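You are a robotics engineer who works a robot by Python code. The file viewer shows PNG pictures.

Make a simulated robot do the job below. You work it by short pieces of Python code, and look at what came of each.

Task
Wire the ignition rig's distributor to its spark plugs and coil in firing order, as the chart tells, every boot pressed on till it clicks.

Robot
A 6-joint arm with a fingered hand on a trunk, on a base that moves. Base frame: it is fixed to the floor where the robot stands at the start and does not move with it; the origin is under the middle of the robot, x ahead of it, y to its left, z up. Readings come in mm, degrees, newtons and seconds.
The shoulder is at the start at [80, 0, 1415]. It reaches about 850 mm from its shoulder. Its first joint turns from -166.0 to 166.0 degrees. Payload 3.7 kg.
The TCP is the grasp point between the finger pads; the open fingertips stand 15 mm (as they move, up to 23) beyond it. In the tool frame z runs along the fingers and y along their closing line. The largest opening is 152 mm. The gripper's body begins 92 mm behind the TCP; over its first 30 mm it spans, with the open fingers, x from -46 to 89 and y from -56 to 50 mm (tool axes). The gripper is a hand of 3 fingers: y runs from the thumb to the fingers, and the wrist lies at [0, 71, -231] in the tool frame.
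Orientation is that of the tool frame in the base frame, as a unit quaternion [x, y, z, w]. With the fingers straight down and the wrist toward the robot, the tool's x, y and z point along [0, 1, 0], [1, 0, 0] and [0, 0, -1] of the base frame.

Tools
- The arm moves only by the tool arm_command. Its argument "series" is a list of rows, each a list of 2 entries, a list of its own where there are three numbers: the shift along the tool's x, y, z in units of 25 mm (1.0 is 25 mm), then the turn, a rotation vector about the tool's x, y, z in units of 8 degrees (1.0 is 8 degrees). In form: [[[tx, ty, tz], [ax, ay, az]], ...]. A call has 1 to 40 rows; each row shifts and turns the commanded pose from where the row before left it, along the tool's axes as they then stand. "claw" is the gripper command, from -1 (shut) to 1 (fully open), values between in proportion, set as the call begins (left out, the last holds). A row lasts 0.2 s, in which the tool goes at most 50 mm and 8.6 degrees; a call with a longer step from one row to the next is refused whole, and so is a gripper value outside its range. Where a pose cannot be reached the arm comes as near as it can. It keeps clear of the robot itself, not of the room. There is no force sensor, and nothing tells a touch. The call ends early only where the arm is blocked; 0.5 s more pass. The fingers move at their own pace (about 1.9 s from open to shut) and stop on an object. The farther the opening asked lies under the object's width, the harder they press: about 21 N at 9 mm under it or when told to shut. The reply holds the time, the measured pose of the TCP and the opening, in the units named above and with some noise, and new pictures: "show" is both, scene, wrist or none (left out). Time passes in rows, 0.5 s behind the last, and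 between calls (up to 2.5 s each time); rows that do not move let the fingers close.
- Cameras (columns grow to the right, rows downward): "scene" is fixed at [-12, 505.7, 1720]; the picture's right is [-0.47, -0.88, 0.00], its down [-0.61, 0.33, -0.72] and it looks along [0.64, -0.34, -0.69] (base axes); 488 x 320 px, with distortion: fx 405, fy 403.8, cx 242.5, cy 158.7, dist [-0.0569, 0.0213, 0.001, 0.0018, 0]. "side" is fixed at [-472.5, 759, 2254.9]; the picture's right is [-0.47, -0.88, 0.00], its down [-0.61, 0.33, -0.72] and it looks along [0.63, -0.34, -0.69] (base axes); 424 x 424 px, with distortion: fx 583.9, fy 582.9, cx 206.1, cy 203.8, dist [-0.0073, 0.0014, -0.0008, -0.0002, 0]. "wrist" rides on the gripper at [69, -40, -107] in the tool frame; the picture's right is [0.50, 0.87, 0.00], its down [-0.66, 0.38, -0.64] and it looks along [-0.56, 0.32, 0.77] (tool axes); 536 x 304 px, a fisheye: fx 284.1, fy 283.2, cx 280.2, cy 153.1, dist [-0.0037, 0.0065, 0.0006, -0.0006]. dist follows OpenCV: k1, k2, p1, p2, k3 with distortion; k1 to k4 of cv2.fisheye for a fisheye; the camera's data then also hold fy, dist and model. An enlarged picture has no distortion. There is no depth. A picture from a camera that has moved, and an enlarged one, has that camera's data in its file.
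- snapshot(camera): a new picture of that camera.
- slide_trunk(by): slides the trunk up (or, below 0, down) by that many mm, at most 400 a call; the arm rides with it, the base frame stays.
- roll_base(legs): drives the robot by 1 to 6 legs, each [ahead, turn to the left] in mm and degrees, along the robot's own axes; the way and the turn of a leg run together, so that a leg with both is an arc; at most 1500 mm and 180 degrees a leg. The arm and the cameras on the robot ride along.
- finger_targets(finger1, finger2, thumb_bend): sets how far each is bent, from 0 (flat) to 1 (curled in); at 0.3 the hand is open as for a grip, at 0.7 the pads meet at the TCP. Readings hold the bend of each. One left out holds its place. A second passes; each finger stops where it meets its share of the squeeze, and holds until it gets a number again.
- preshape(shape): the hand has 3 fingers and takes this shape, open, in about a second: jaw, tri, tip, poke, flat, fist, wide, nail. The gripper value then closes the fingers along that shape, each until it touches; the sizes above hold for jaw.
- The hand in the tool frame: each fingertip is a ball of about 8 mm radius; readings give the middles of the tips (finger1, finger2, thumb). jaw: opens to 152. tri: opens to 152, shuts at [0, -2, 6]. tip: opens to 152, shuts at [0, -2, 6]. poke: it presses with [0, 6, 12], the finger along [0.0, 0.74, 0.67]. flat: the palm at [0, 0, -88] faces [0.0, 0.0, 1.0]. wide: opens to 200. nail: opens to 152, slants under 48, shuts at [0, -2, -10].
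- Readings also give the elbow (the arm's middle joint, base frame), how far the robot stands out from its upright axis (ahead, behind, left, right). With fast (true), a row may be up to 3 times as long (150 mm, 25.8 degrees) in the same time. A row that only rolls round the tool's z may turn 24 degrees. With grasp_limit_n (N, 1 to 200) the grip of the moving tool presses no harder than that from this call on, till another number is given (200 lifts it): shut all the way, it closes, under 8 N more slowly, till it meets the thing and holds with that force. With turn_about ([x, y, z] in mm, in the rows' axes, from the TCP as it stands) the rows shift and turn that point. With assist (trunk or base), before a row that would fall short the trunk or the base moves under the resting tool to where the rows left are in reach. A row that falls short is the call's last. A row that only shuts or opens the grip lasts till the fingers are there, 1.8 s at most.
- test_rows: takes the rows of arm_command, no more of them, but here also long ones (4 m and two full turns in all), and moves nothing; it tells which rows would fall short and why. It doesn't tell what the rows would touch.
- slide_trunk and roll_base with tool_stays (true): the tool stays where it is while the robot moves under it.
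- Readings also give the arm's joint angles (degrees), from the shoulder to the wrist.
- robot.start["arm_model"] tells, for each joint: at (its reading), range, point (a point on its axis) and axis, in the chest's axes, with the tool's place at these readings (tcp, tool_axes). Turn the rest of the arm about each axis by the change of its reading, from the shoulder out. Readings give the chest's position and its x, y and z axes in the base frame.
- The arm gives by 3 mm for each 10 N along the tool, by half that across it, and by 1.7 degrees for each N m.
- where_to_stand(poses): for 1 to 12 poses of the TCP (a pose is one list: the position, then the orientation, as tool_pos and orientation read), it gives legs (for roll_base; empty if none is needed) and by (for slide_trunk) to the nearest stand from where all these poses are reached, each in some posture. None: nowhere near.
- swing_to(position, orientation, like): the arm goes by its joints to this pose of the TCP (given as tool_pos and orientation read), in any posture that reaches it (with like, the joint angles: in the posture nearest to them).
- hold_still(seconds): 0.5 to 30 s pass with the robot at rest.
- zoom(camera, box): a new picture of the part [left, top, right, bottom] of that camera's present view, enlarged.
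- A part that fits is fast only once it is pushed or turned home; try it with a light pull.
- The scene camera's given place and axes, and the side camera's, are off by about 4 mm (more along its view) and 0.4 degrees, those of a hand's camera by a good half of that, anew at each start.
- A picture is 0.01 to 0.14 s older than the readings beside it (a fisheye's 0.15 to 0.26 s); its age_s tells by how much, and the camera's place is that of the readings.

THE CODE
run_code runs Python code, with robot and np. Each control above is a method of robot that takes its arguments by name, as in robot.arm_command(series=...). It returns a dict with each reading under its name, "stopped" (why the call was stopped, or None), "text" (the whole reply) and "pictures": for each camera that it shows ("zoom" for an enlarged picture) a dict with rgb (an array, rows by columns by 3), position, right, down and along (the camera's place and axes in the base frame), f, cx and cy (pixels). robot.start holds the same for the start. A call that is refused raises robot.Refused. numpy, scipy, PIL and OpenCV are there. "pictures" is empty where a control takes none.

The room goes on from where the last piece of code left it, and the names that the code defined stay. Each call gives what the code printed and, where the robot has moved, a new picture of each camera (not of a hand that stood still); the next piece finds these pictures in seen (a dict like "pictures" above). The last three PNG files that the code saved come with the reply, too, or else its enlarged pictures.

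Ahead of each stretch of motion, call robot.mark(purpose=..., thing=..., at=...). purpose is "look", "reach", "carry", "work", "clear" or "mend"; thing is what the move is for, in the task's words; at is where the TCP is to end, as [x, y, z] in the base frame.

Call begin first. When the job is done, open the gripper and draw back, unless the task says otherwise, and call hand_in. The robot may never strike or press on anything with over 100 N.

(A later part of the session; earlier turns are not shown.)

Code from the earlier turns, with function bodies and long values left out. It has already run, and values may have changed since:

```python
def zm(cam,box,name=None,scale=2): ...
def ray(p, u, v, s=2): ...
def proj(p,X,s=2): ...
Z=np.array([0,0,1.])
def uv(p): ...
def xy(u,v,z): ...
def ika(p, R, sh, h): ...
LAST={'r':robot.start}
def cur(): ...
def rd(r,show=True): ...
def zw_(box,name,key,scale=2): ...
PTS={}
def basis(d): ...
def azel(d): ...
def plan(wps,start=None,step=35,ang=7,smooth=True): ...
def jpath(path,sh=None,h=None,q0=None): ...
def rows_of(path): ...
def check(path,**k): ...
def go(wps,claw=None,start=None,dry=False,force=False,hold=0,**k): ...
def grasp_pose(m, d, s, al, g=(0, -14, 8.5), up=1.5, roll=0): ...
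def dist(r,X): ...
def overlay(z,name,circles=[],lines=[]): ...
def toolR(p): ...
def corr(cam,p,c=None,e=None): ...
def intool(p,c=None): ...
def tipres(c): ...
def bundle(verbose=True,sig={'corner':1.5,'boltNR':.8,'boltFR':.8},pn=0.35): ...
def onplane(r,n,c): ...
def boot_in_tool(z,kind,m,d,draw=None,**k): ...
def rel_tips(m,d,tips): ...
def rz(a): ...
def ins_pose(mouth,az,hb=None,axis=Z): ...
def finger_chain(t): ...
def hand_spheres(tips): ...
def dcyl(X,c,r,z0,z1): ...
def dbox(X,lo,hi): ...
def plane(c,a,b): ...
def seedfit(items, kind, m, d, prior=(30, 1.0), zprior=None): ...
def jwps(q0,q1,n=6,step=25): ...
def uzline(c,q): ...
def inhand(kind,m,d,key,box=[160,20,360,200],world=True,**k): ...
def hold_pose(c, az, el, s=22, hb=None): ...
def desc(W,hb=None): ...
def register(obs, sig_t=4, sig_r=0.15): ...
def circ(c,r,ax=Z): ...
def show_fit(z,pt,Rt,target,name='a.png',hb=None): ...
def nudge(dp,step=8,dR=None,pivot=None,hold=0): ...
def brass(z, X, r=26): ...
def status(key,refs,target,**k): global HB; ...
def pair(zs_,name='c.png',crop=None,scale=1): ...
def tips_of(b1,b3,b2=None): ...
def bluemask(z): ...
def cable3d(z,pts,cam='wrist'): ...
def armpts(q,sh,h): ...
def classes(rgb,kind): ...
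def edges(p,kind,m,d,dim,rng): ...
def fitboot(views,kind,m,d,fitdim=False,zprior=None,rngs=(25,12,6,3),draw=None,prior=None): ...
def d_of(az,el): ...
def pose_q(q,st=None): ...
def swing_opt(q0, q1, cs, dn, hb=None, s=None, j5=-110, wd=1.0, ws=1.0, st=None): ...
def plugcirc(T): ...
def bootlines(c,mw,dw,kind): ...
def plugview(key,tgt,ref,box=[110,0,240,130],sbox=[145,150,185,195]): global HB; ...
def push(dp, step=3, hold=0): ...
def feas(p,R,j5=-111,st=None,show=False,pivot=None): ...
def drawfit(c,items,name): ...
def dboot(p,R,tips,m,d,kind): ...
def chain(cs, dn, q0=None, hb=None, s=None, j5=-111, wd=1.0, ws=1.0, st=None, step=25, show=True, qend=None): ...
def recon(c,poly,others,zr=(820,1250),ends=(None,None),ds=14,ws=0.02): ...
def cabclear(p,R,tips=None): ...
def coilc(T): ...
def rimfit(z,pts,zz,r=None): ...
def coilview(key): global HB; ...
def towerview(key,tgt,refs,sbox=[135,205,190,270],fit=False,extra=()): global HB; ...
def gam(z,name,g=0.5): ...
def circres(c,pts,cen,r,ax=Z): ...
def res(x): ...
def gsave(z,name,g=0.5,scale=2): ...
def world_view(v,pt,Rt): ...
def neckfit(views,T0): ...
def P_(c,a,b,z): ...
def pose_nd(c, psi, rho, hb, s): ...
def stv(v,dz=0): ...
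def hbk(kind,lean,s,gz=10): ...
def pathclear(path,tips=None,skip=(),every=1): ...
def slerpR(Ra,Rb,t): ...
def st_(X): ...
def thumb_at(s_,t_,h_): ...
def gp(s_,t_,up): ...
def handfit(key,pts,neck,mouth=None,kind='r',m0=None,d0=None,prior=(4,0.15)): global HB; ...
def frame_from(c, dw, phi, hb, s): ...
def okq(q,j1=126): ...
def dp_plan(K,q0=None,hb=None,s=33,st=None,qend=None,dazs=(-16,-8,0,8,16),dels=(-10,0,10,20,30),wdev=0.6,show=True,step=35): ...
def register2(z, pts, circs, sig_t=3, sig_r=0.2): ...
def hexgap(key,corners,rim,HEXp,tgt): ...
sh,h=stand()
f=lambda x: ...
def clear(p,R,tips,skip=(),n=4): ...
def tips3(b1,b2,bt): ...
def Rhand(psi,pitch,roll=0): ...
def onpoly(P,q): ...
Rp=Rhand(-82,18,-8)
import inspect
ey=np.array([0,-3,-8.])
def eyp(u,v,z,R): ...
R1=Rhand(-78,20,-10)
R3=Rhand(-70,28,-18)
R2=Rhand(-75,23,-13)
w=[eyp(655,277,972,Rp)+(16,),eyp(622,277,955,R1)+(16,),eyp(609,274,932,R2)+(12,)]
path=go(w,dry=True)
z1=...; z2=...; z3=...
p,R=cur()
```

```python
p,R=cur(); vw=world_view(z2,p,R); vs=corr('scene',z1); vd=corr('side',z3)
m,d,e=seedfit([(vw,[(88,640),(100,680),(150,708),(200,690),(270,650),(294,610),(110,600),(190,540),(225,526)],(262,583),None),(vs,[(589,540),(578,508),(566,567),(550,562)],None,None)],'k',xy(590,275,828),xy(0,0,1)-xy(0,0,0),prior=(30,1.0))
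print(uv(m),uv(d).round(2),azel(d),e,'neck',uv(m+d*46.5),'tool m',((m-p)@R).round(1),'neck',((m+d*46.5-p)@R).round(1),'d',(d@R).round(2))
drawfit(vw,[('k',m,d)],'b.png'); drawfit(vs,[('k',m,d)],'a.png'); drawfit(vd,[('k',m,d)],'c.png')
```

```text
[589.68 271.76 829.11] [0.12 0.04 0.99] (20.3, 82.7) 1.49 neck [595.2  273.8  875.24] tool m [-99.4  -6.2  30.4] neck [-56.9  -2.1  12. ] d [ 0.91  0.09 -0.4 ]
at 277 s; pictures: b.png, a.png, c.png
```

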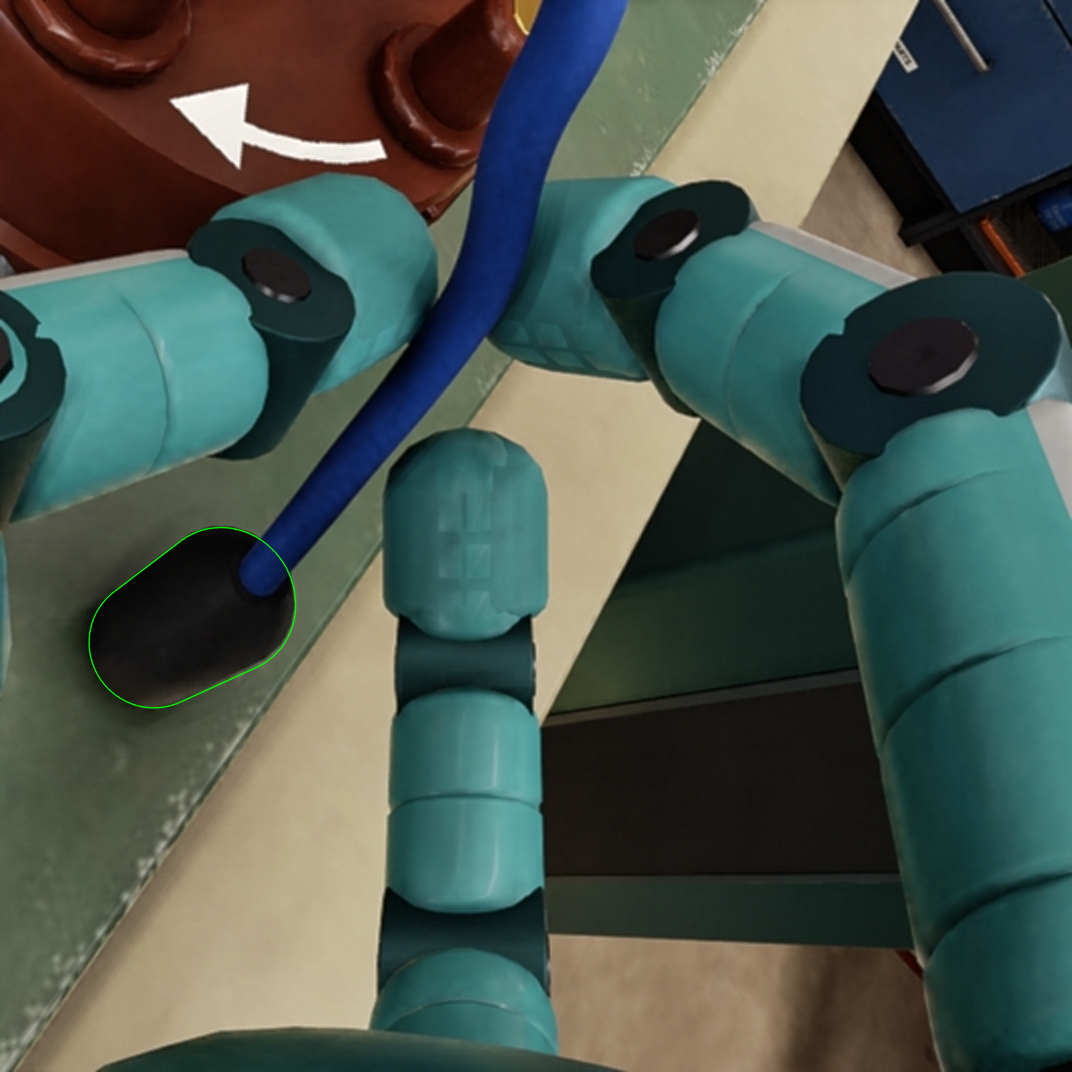

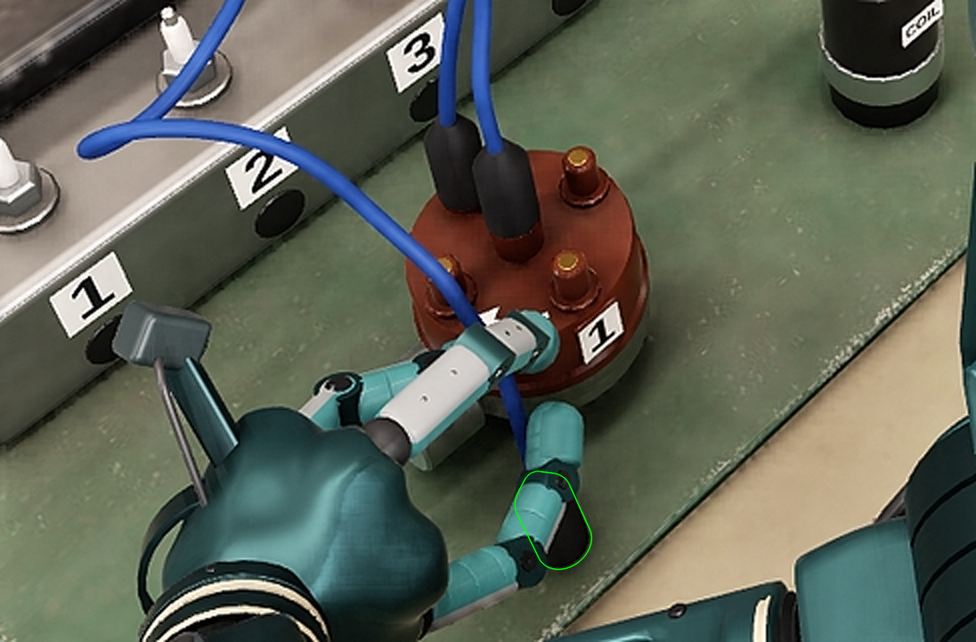

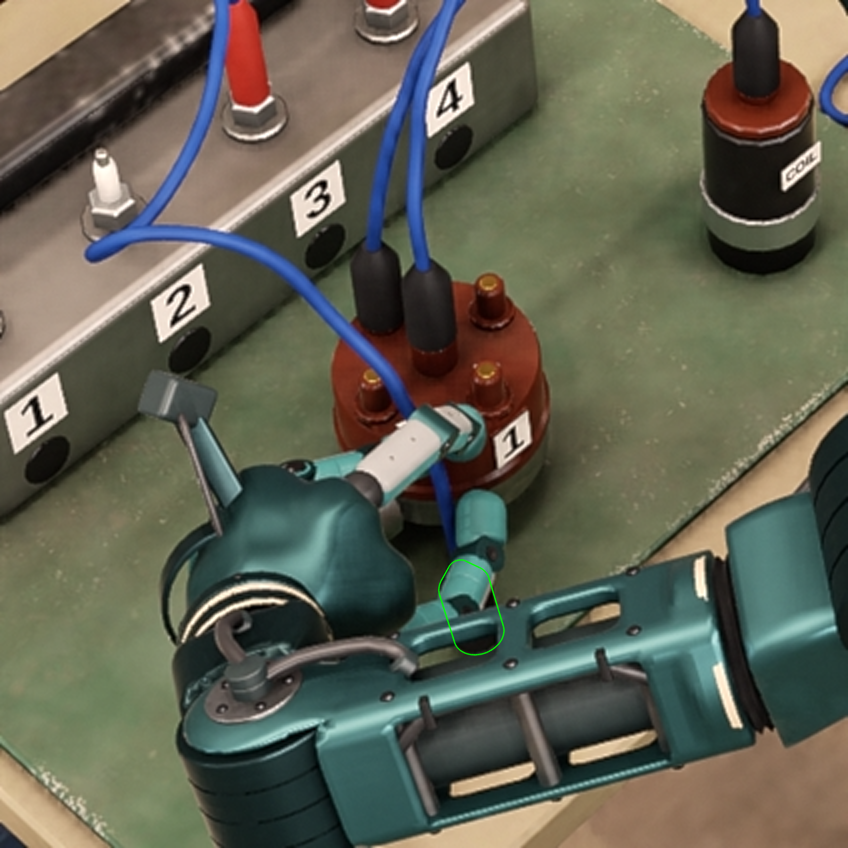

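```python
mb=m-Z*2.5; db=d.copy()
tp=tips3(0.688,0.66,0.56)
for lean in (24,28,32,36):
  for psi in (-65,-72,-80,-90):
    hb=hbk('k',lean,22,7)
    pg,Rg=ins_pose(mb,psi,hb,db); q=ika(pg,Rg,sh,h)
    pi,Ri=ins_pose(PTS['T3']-Z*19,psi,hb); qi=ika(pi,Ri,sh,h)
    f_=lambda q:[np.round(a).astype(int).tolist() for a in q if abs(a[3]+65)<40 ][:1]
    print(lean,psi,'grasp',f_(q),clear(pg,Rg,tp,n=3),'| ins',f_(qi),clear(pi,Ri,tips3(0.688,0.688,0.57),skip=('T3',),n=3))
```

```text
24 -65 grasp [[31, -4, 62, -72, -74, -141]] {'board': 2.6, 'table': 5.5, 'vac': 22.0} | ins [[47, -8, 85, -76, -65, -158]] {'cap': 1.8, 'TC': 9.4, 'T1': 15.7}
24 -72 grasp [[33, 2, 55, -71, -78, -139]] {'board': 2.1, 'table': 5.1, 'vac': 18.2} | ins [[47, -3, 81, -75, -72, -156]] {'cap': 2.8, 'TC': 12.0, 'T1': 16.7}
24 -80 grasp [[36, 9, 45, -69, -81, -134]] {'board': 1.2, 'table': 4.5, 'vac': 13.0} | ins [[48, 2, 74, -74, -78, -154]] {'cap': 3.6, 'TC': 14.9, 'T1': 18.3}
24 -90 grasp [[39, 24, 15, -68, -81, -120]] {'board': -1.3, 'table': 3.4, 'vac': 5.6} | ins [[50, 10, 65, -73, -85, -149]] {'cap': 4.7, 'TC': 18.4, 'T4': 19.8}
28 -65 grasp [[33, -6, 69, -69, -72, -144]] {'board': 3.7, 'table': 7.5, 'vac': 21.4} | ins [[48, -9, 90, -71, -63, -161]] {'cap': 3.2, 'TC': 8.8, 'T1': 15.3}
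28 -72 grasp [[35, -1, 62, -68, -76, -142]] {'board': 3.4, 'table': 7.0, 'vac': 17.6} | ins [[48, -5, 85, -71, -70, -159]] {'cap': 4.0, 'TC': 11.4, 'T1': 16.2}
28 -80 grasp [[37, 5, 54, -67, -80, -138]] {'board': 2.5, 'table': 6.5, 'vac': 12.2} | ins [[49, 1, 80, -70, -77, -156]] {'cap': 4.7, 'TC': 14.3, 'T1': 17.8}
28 -90 grasp [[40, 14, 39, -65, -84, -131]] {'board': 0.3, 'vac': 4.7, 'table': 5.7} | ins [[51, 8, 71, -70, -84, -151]] {'cap': 5.5, 'TC': 17.9, 'T4': 19.7}
32 -65 grasp [[35, -8, 74, -66, -70, -147]] {'board': 4.9, 'table': 9.5, 'vac': 20.8} | ins [[50, -10, 94, -66, -62, -164]] {'cap': 4.7, 'TC': 8.1, 'T1': 14.9}
32 -72 grasp [[37, -3, 69, -65, -75, -144]] {'board': 4.6, 'table': 9.1, 'vac': 16.8} | ins [[50, -6, 90, -67, -69, -161]] {'cap': 5.1, 'TC': 10.8, 'T1': 15.7}
32 -80 grasp [[39, 2, 61, -64, -79, -141]] {'board': 3.9, 'table': 8.5, 'vac': 11.4} | ins [[51, -1, 85, -67, -75, -158]] {'cap': 5.9, 'TC': 13.8, 'T1': 17.2}
32 -90 grasp [[42, 10, 50, -63, -84, -135]] {'board': 2.2, 'vac': 3.9, 'table': 7.7} | ins [[52, 6, 77, -67, -83, -153]] {'cap': 6.3, 'TC': 17.3, 'T1': 19.7}
36 -65 grasp [[38, -10, 79, -63, -68, -149]] {'board': 6.0, 'table': 11.7, 'vac': 20.0} | ins [[53, -11, 98, -61, -60, -167]] {'cap': 5.9, 'TC': 7.2, 'T1': 14.4}
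36 -72 grasp [[39, -6, 74, -62, -73, -146]] {'board': 5.8, 'table': 11.2, 'vac': 15.9} | ins [[52, -7, 94, -62, -67, -164]] {'cap': 6.3, 'TC': 10.0, 'T1': 15.3}
36 -80 grasp [[40, 0, 68, -61, -78, -143]] {'board': 5.3, 'table': 10.6, 'vac': 10.7} | ins [[52, -2, 89, -63, -74, -160]] {'cap': 6.7, 'TC': 13.2, 'T1': 16.6}
36 -90 grasp [[43, 6, 58, -60, -83, -137]] {'vac': 3.3, 'board': 4.1, 'table': 9.8} | ins [[53, 4, 82, -64, -82, -155]] {'cap': 7.2, 'TC': 16.8, 'T1': 19.1}
at 277 s; pictures: none, as the robot has not moved
```

```python
robot.mark(purpose='reach',thing="lead 3's black boot",at=ins_pose(mb,-74,hbk('k',32,23,6),db)[0].round().tolist())
r=rd(robot.finger_targets(finger2=0.688))
r=rd(robot.finger_targets(thumb_bend=0.575))
z2=zw_([180,60,400,280],'b.png','w1',2)
z3=zm('side',[70,230,200,360],'c.png',2)
z1=zm('scene',[100,210,210,320],'a.png',2)
```

```text
t 278.2 stop None pos [484.4, 455.6, 931.6] uv [609.16 266.71 931.6 ] q [40.4, -4.6, 0.0, 82.8, -65.9, -78.5, -166.7] bend [0.69, 0.66, 0.68] tips [[9.3, 5.7, 6.4], [-12.5, 7.2, 6.7], [0.6, -12.7, 5.9]] w 5.0 chest [256.7, 269.6, 1465.9] base [256.8, 271.7, 111.7]
t 279.1 stop None pos [484.3, 455.5, 931.6] uv [609.04 266.65 931.6 ] q [40.4, -4.6, 0.0, 82.8, -65.9, -78.5, -166.7] bend [0.69, 0.68, 0.57] tips [[9.3, 5.7, 6.4], [-11.5, 6.2, 5.9], [-0.1, -32.7, 6.0]] w 23.6 chest [256.7, 269.5, 1465.9] base [256.8, 271.7, 111.7]
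at 279 s; pictures: scene, wrist, side, b.png, c.png, a.png
```

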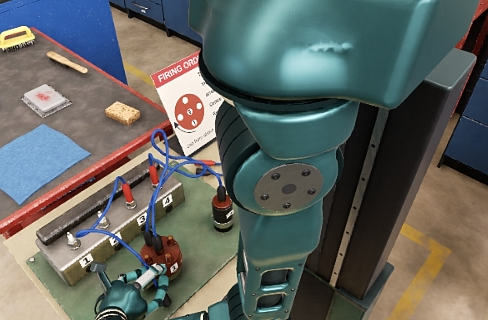

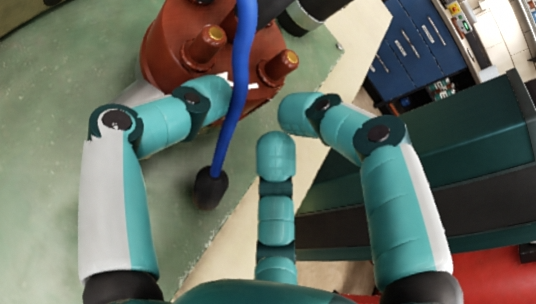

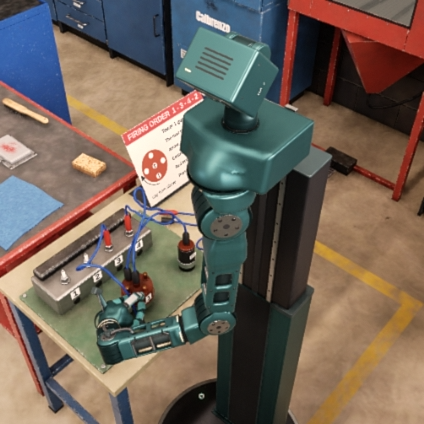

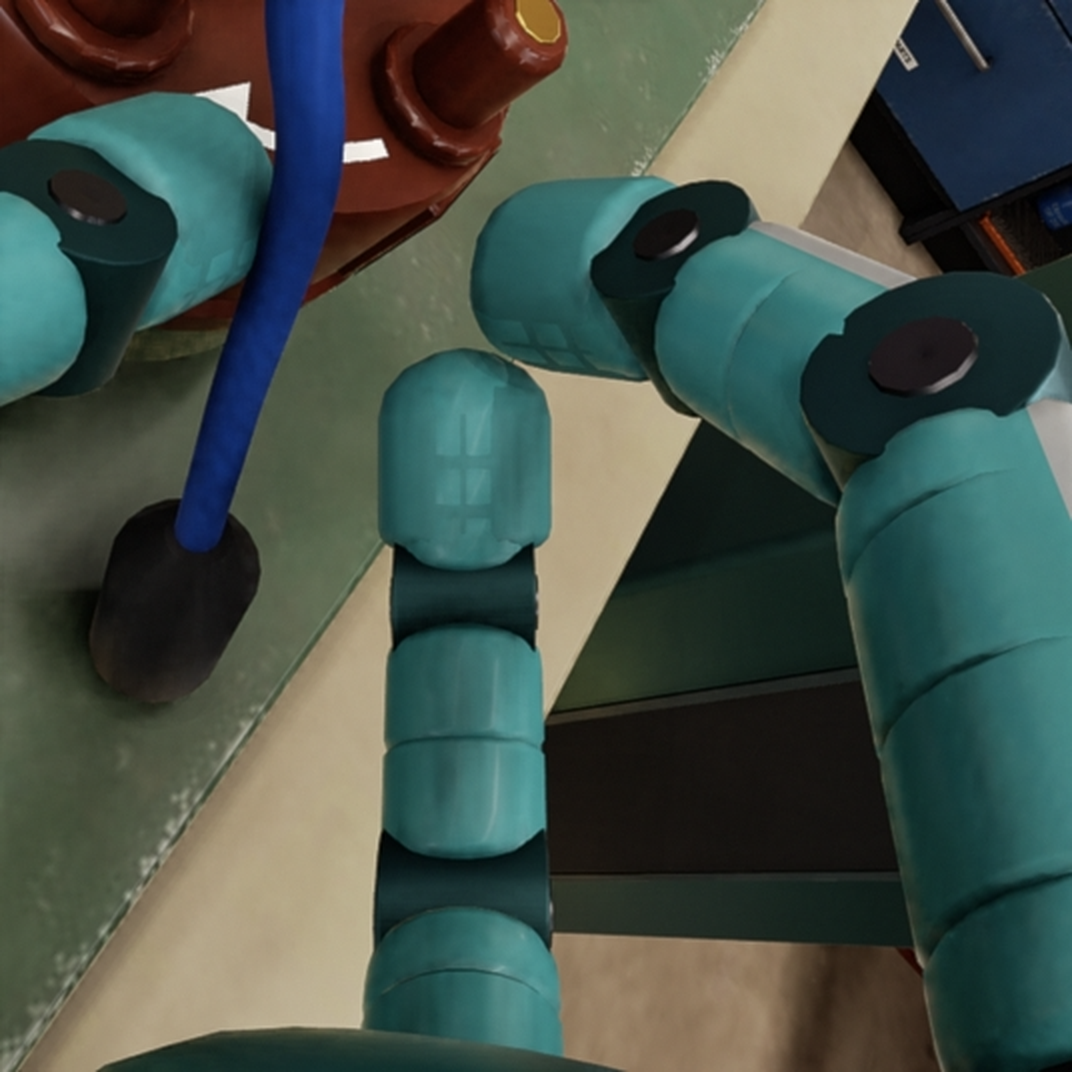

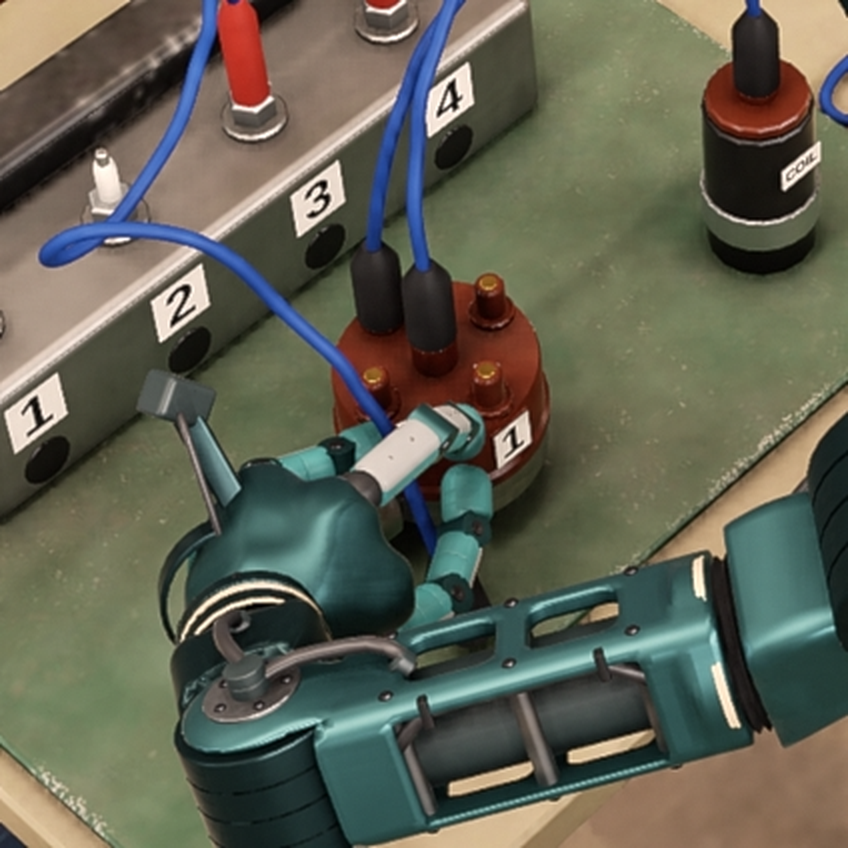

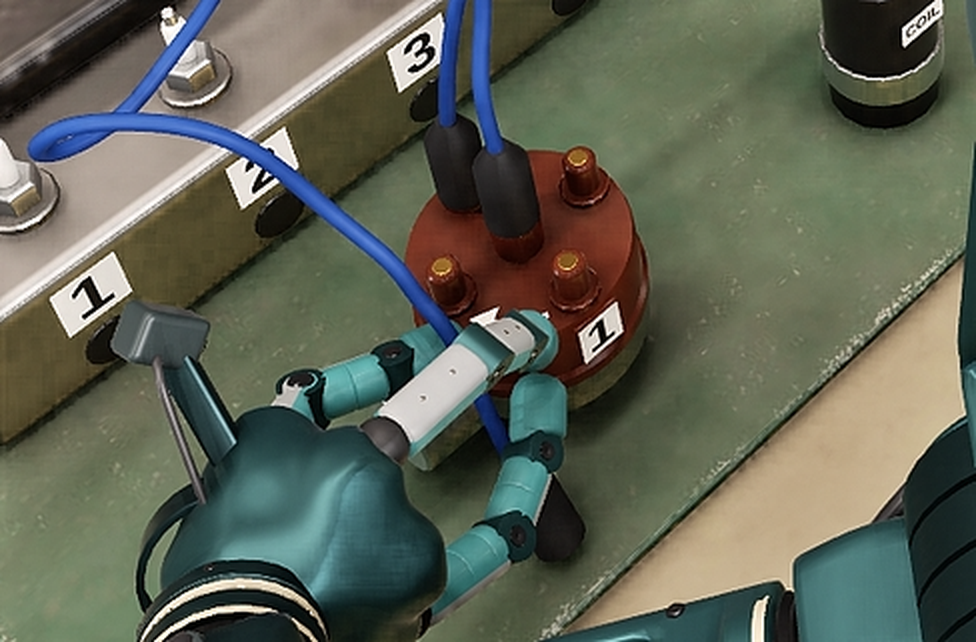

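```python
p,R=cur(); vw=world_view(z2,p,R); vs=corr('scene',z1); vd=corr('side',z3)
m,d,e=seedfit([(vw,[(90,640),(100,675),(165,701),(210,675),(250,605),(260,570),(105,580),(120,530),(165,500)],(200,540),None),(vs,[(585,530),(570,497),(560,562),(537,550)],None,None)],'k',mb,db,prior=(30,1.0))
print(uv(m),uv(d).round(2),azel(d),e,'neck',uv(m+d*46.5),'tool m',((m-p)@R).round(1),'neck',((m+d*46.5-p)@R).round(1),'d',(d@R).round(2))
drawfit(vw,[('k',m,d)],'b.png'); drawfit(vs,[('k',m,d)],'a.png')
# cable near the thumb: rays from wrist and scene
for a in [(305,150),(285,260),(240,380),(205,510)]:
    o,dd=ray(vw,*a); ts=np.arange(90,220,0.5); X=o+np.outer(ts,dd); q=proj(vs,X)
    poly=np.array([(330,208),(395,268),(420,302),(452,338),(485,405),(502,447),(530,480)],float); S=np.concatenate([np.linspace(poly[i],poly[i+1],40) for i in range(len(poly)-1)])
    D=np.linalg.norm(q[:,None]-S[None],axis=2).min(1); i=D.argmin(); print(a,uv(X[i]),((X[i]-p)@R).round(1),D[i].round(1))
```

```text
[590.66 271.67 830.75] [0.33 0.08 0.94] (13.7, 70.1) 0.72 neck [606.06 275.43 874.46] tool m [-97.8  -6.2  30.4] neck [-54.9 -12.3  13.7] d [ 0.92 -0.13 -0.36]
(305, 150) [637.15 273.05 940.92] [ 15.3 -26.   -2.7] 0.5
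(285, 260) [629.83 272.37 926.73] [  0.5 -22.    1.7] 0.1
(240, 380) [621.55 272.8  905.6 ] [-21.2 -19.1   7.6] 0.7
(205, 510) [609.06 274.42 879.69] [-48.9 -13.6  13.2] 0.4
at 279 s; pictures: b.png, a.png
```

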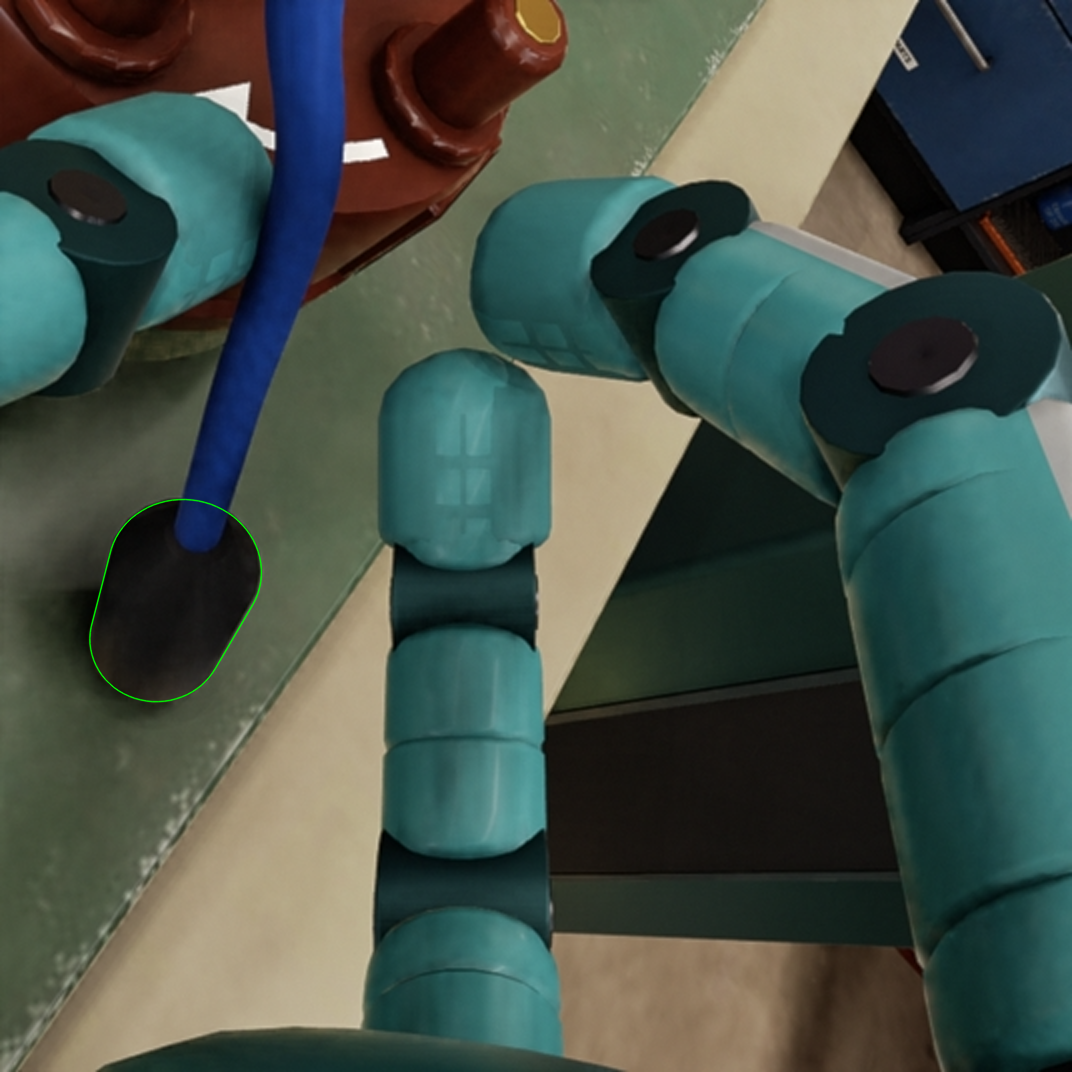

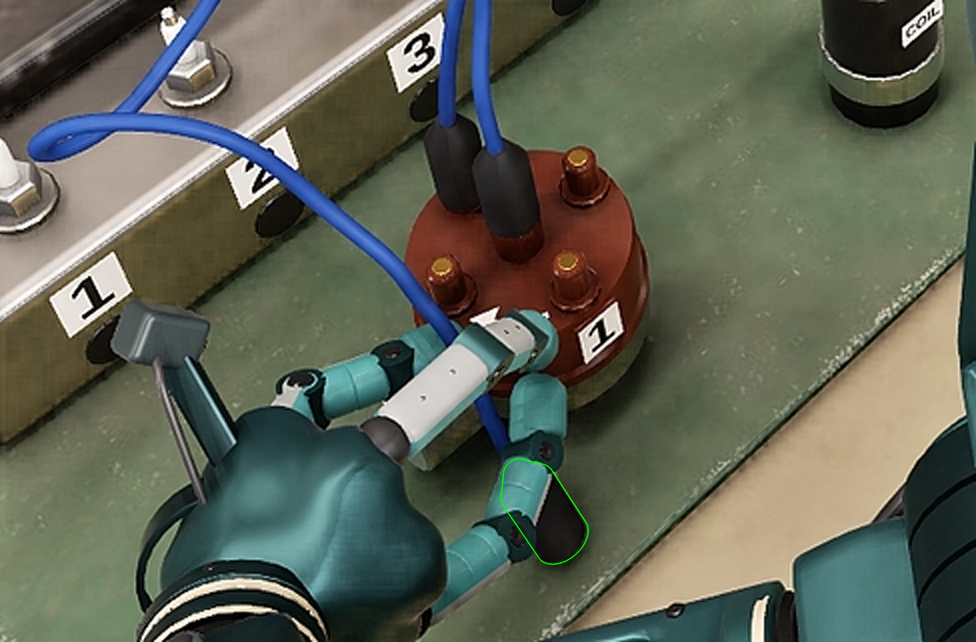

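```python
mb=m-Z*2.4; dL=xy(0.26,0.06,0.96)-xy(0,0,0); dL/=np.linalg.norm(dL)
def at_s(s,g,lean,psi,mm=None,dd=None):
    mm=mb if mm is None else mm; dd=dL if dd is None else dd
    dt=np.array([np.cos(np.radians(lean)),0,-np.sin(np.radians(lean))]); return ins_pose(mm,psi,{'m':np.array(g,float)-s*dt,'d':dt},dd)
w=[at_s(82,(0,-22,-3),24,-75)+(10,),at_s(58,(0,-22,-3),28,-75)+(10,)]
path=go(w,dry=True); print(pathclear(path))
for p_,R_ in path: print(uv(p_),'thumb',uv(p_+R_@np.array([0,-32.7,6])),clear(p_,R_,LAST['r']['fingertips']))
pg,Rg=at_s(23,(0,-17,4),32,-75); print(clear(pg,Rg,tips3(0.69,0.68,0.545)),np.round(ika(pg,Rg,sh,h)))
```

```text
rows 6 nan 0 min [  40.   -5.   75.  -66.  -82. -167.] max [  41.   -2.   83.  -60.  -78. -160.] end [  41.   -2.   75.  -60.  -80. -160.] maxstep 2.0
[('cap', (4.6, 1)), ('cab_d', (9, 6)), ('T3', (11.2, 0)), ('vac', (13.7, 6)), ('T1', (26.0, 0)), ('TC', (37.7, 0)), ('board', (39.8, 6))]
[609.04 266.65 931.6 ] thumb [640.48 272.23 922.34] {'cap': 6.4, 'T3': 11.2, 'T1': 26.0, 'vac': 36.4}
[603.55 267.21 925.31] thumb [634.95 271.87 915.44] {'cap': 4.6, 'T3': 13.9, 'T1': 29.1, 'vac': 32.0}
[598.06 267.77 919.02] thumb [629.39 271.51 908.54] {'cap': 6.6, 'T3': 18.1, 'vac': 28.6, 'T1': 31.4}
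[593.3  268.11 912.33] thumb [624.52 270.92 901.25] {'cap': 9.0, 'T3': 21.8, 'vac': 25.4, 'T1': 32.1}
[590.1  267.95 904.81] thumb [621.26 270.7  893.55] {'cap': 10.8, 'vac': 21.4, 'T3': 24.5, 'T1': 32.2}
[587.82 267.5  896.8 ] thumb [618.93 270.31 885.41] {'cap': 12.0, 'vac': 17.1, 'T3': 26.4, 'T1': 32.2}
[585.63 267.03 888.74] thumb [616.69 269.89 877.22] {'cap': 13.2, 'vac': 13.7, 'T3': 28.2, 'T1': 32.3}
{'vac': 8.7, 'board': 10.8, 'table': 16.3, 'cap': 18.3} [[  42.   -0.   68.  -58.  -75. -154.]
 [  42.   -0.   68.  122.   75.   26.]]
at 279 s; pictures: scene, wrist, side
```

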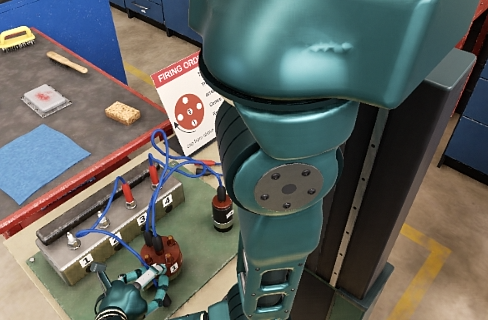

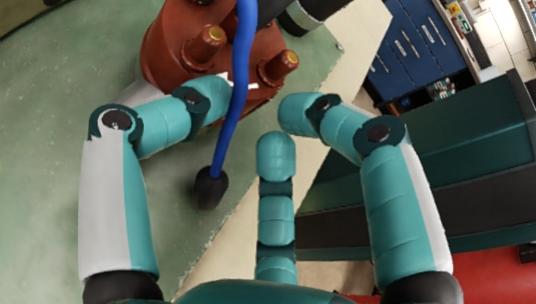

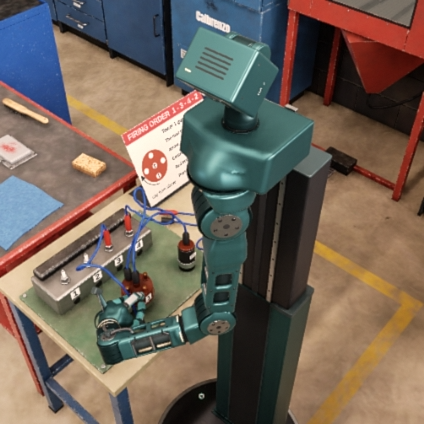

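```python
w=[at_s(82,(0,-22,-4),24,-75)+(10,),at_s(58,(0,-22,-5),28,-75)+(10,)]
if go(w):
    z2=zw_([180,60,400,280],'b.png','w1',2)
    z1=zm('scene',[100,210,210,320],'a.png',2)
```

```text
rows 6 nan 0 min [  40.   -5.   75.  -66.  -82. -167.] max [  41.   -2.   83.  -60.  -78. -160.] end [  41.   -2.   75.  -60.  -79. -160.] maxstep 2.0
t 280.8 stop None pos [462.5, 447.1, 886.9] uv [585.68 266.05 886.9 ] q [41.0, -1.8, 0.0, 74.3, -60.0, -79.5, -159.9] bend [0.69, 0.68, 0.57] tips [[9.3, 5.7, 6.4], [-11.5, 6.2, 5.9], [-0.1, -32.7, 6.0]] w 24.0 chest [256.7, 269.6, 1465.9] base [256.8, 271.7, 111.7]
   err uv [-0.15, 0.78, -0.91] rot(tool) [-0.02, 0.13, -0.08]
at 282 s; pictures: scene, wrist, side, b.png, a.png
```

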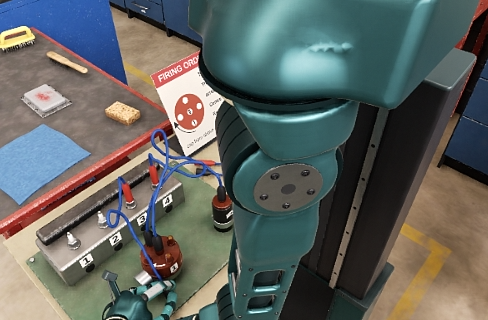

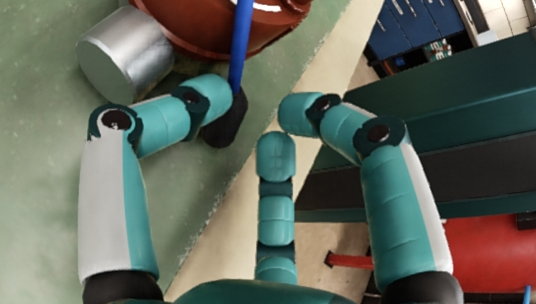

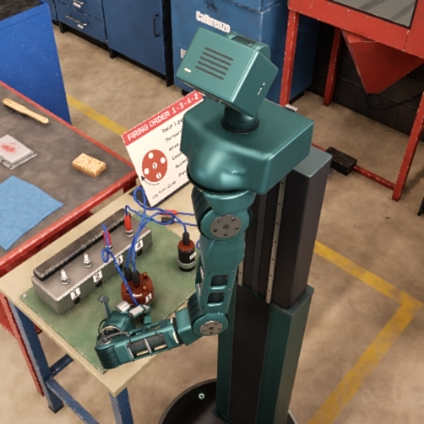

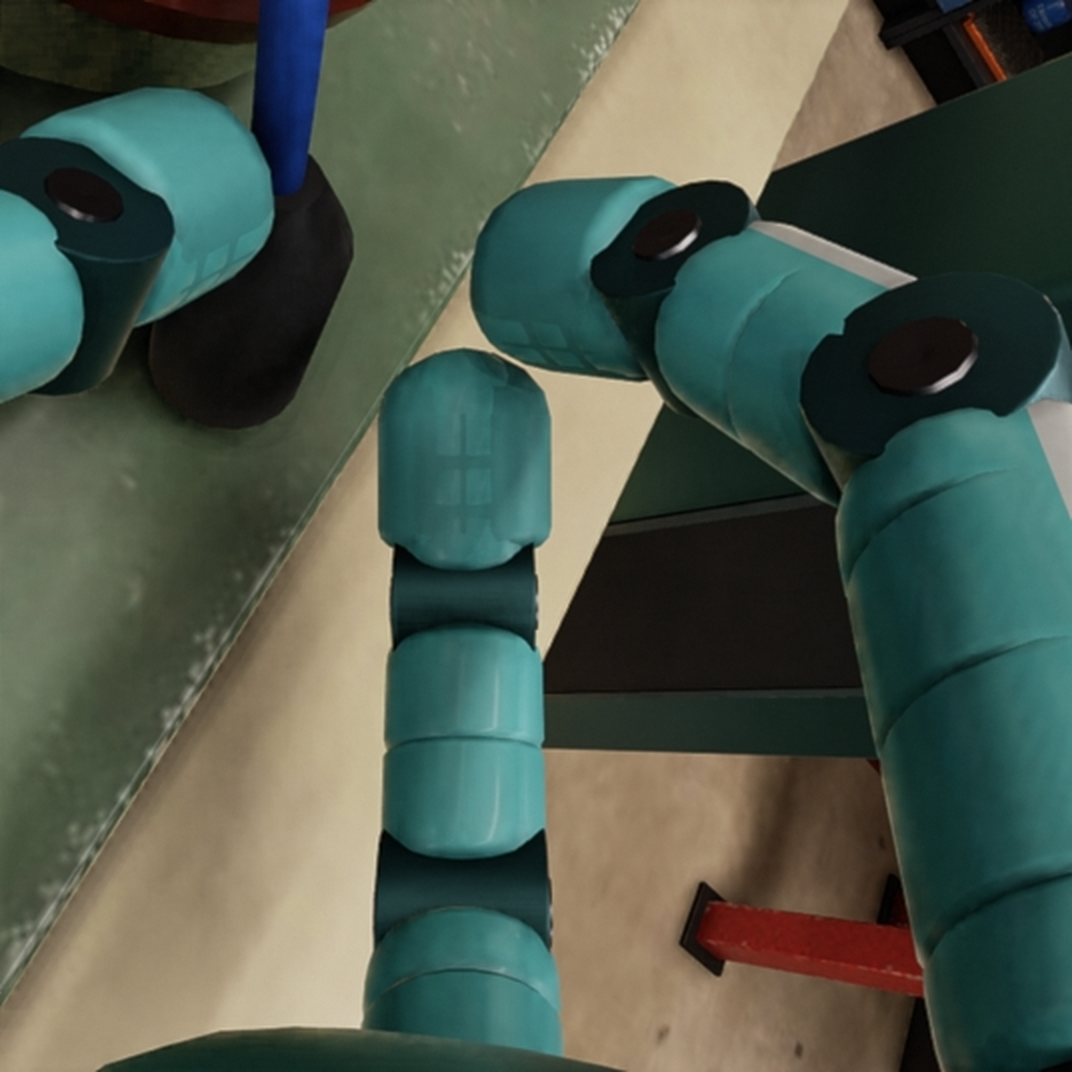

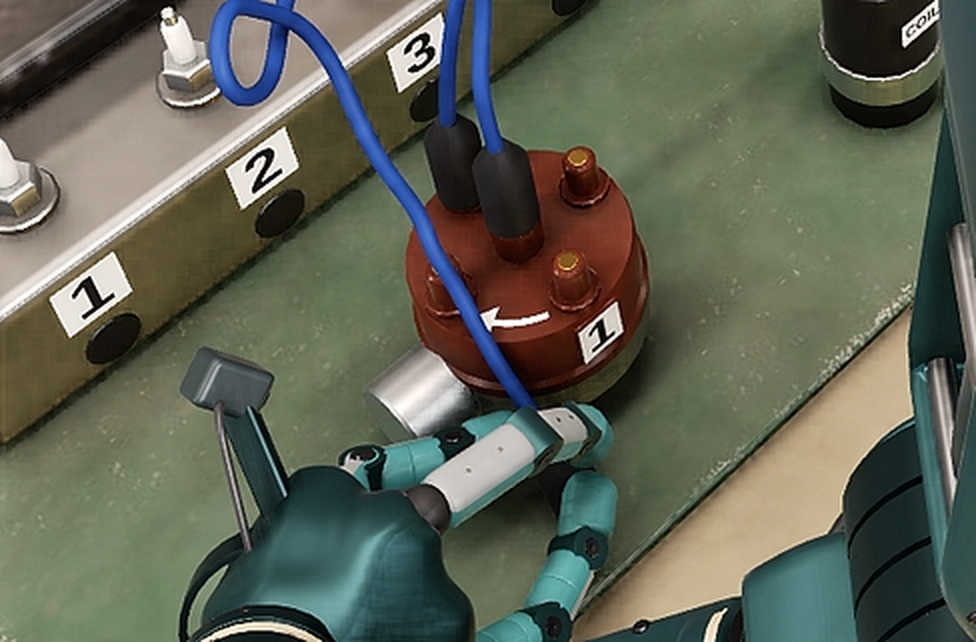

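```python
z3=zm('side',[110,280,170,340],None); z1=zm('scene',[135,255,185,305],None); z2=zw_([170,30,310,170],None,'w2')
gam(z3,'c.png',0.7); gam(z1,'a.png',0.7); gam(z2,'b.png',0.6)
```

```text
at 282 s; pictures: c.png, a.png, b.png
```

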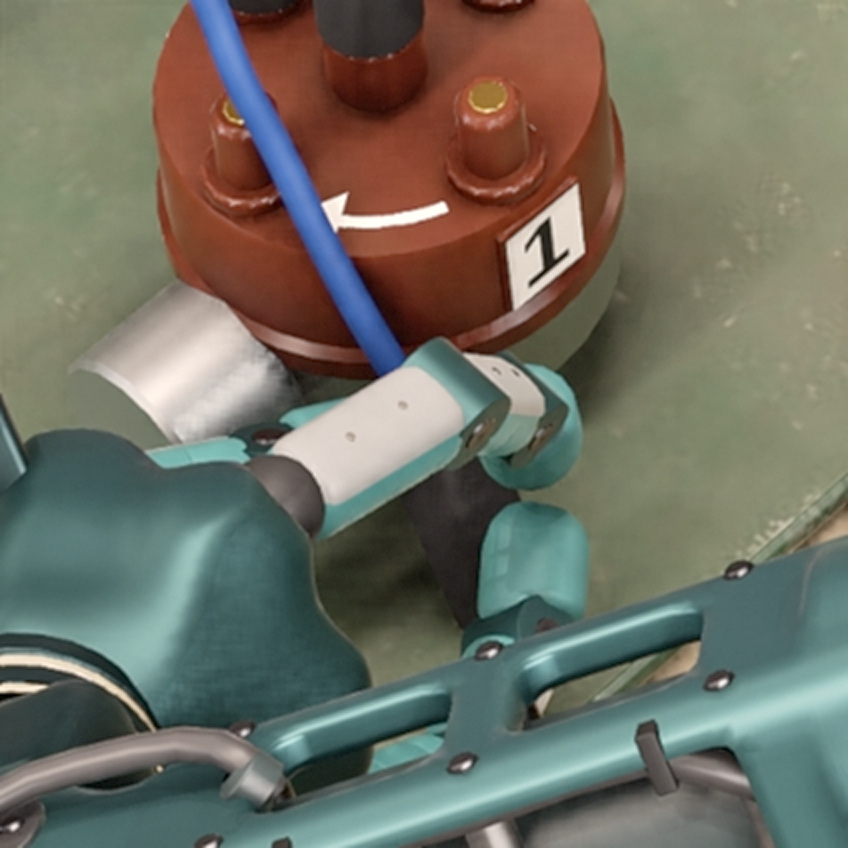

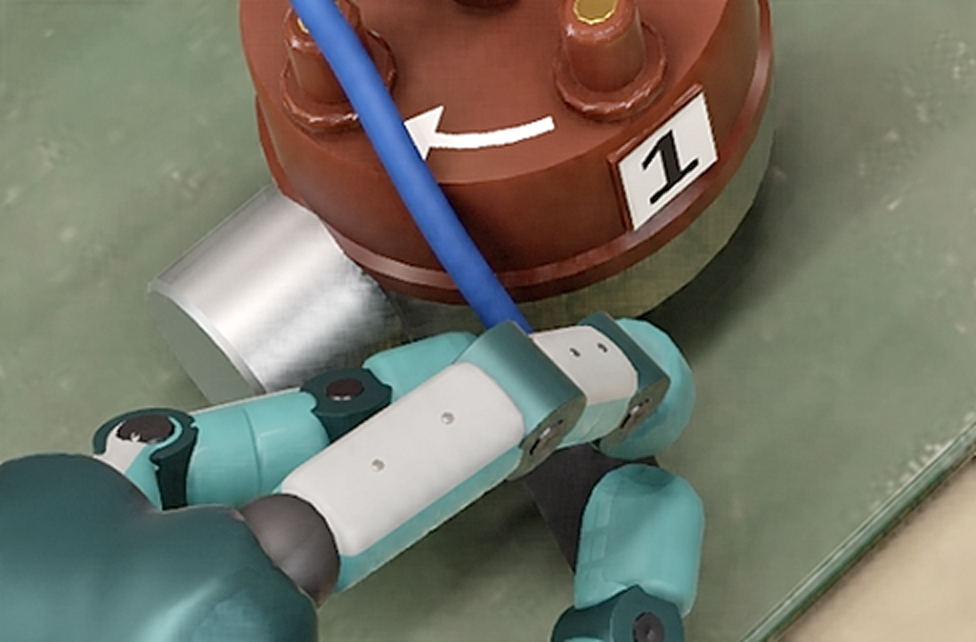

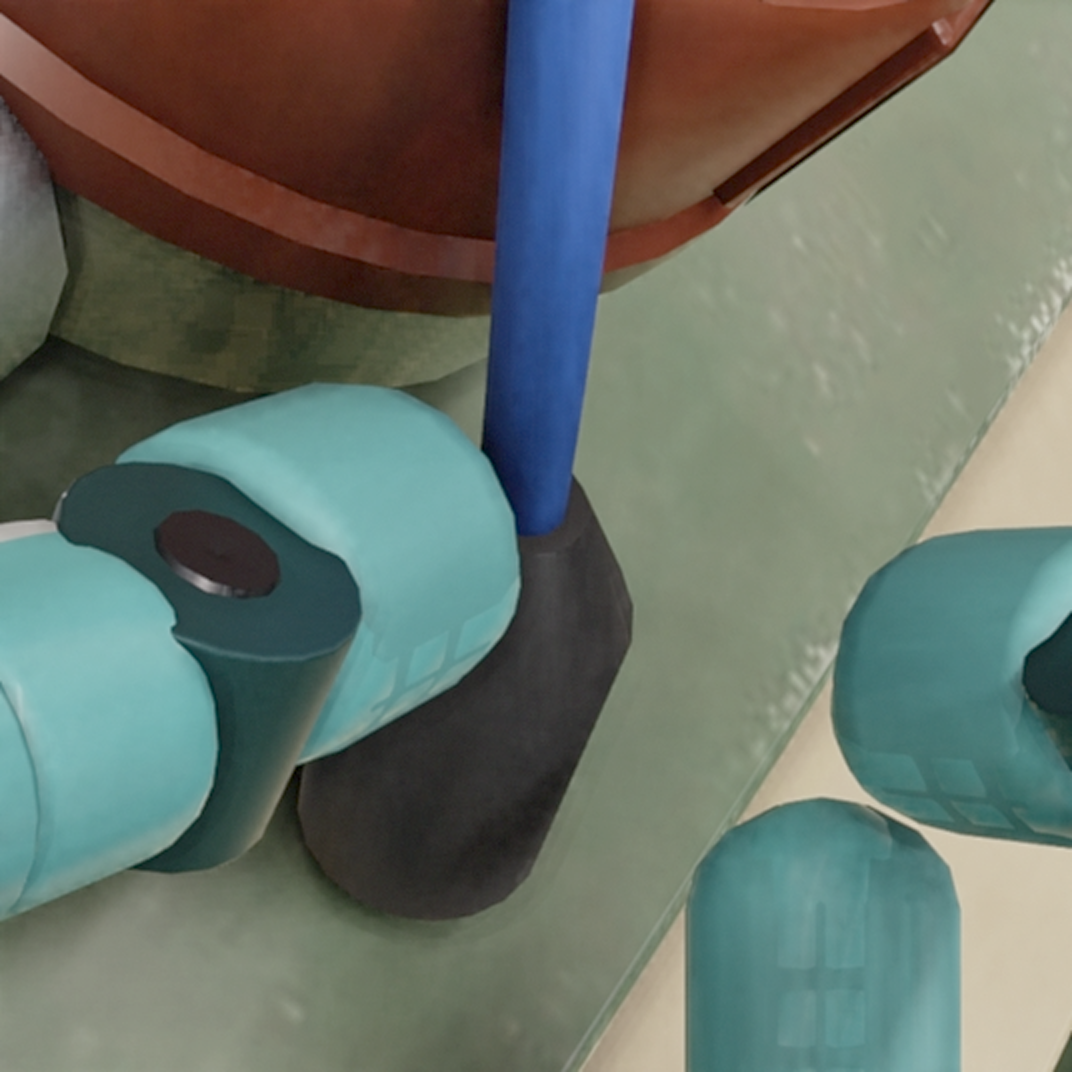

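```python
p,R=cur(); vw=world_view(z2,p,R); vs=corr('scene',z1); vd=corr('side',z3)
m,d,e=seedfit([(vw,[(299,800),(310,848),(365,905),(440,921),(505,900),(535,865),(590,735),(632,630),(625,590),(575,478)],(528,520),None),(vs,[(524,482),(550,528),(574,570),(656,458)],None,None),(vd,[(404,502),(430,555),(460,618),(520,497)],None,None)],'k',mb,dL,prior=(30,1.0))
print(uv(m),uv(d).round(2),azel(d),e,'neck',uv(m+d*46.5),'tool m',((m-p)@R).round(1),'neck',((m+d*46.5-p)@R).round(1),'d',(d@R).round(2))
drawfit(vw,[('k',m,d)],'b.png'); drawfit(vs,[('k',m,d)],'a.png'); drawfit(vd,[('k',m,d)],'c.png')
def cabpts(vw,vs,pts,poly,tr=(90,220)):
    poly=np.array(poly,float); S=np.concatenate([np.linspace(poly[i],poly[i+1],60) for i in range(len(poly)-1)]); out=[]
    for a in pts:
        o,dd=ray(vw,*a); X=o+np.outer(np.arange(*tr,0.25),dd); q=proj(vs,X); D=np.linalg.norm(q[:,None]-S[None],axis=2).min(1); i=D.argmin(); out.append(X[i])
    return np.array(out)
X=cabpts(vw,vs,[(572,0),(555,230),(535,440)],[(312,0),(380,125),(445,235),(505,320),(560,390)])
for x in X: print(uv(x),((x-p)@R).round(1),'r',np.hypot(*(uv(x)[:2]-[663.4,219.6])).round(1))
```

```text
[593.51 256.27 831.59] [0.4  0.02 0.92] (3.1, 66.6) 1.44 neck [611.97 257.29 874.26] tool m [-40.2 -19.7  34.8] neck [  2.  -25.7  16.3] d [ 0.91 -0.13 -0.4 ]
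[633.84 258.43 908.93] [ 38.6 -37.    1.7] r 48.8
[625.41 258.01 896.13] [ 25.  -32.5   7. ] r 54.0
[615.53 256.52 879.64] [  8.1 -27.3  14.9] r 60.5
at 282 s; pictures: b.png, a.png, c.png
```

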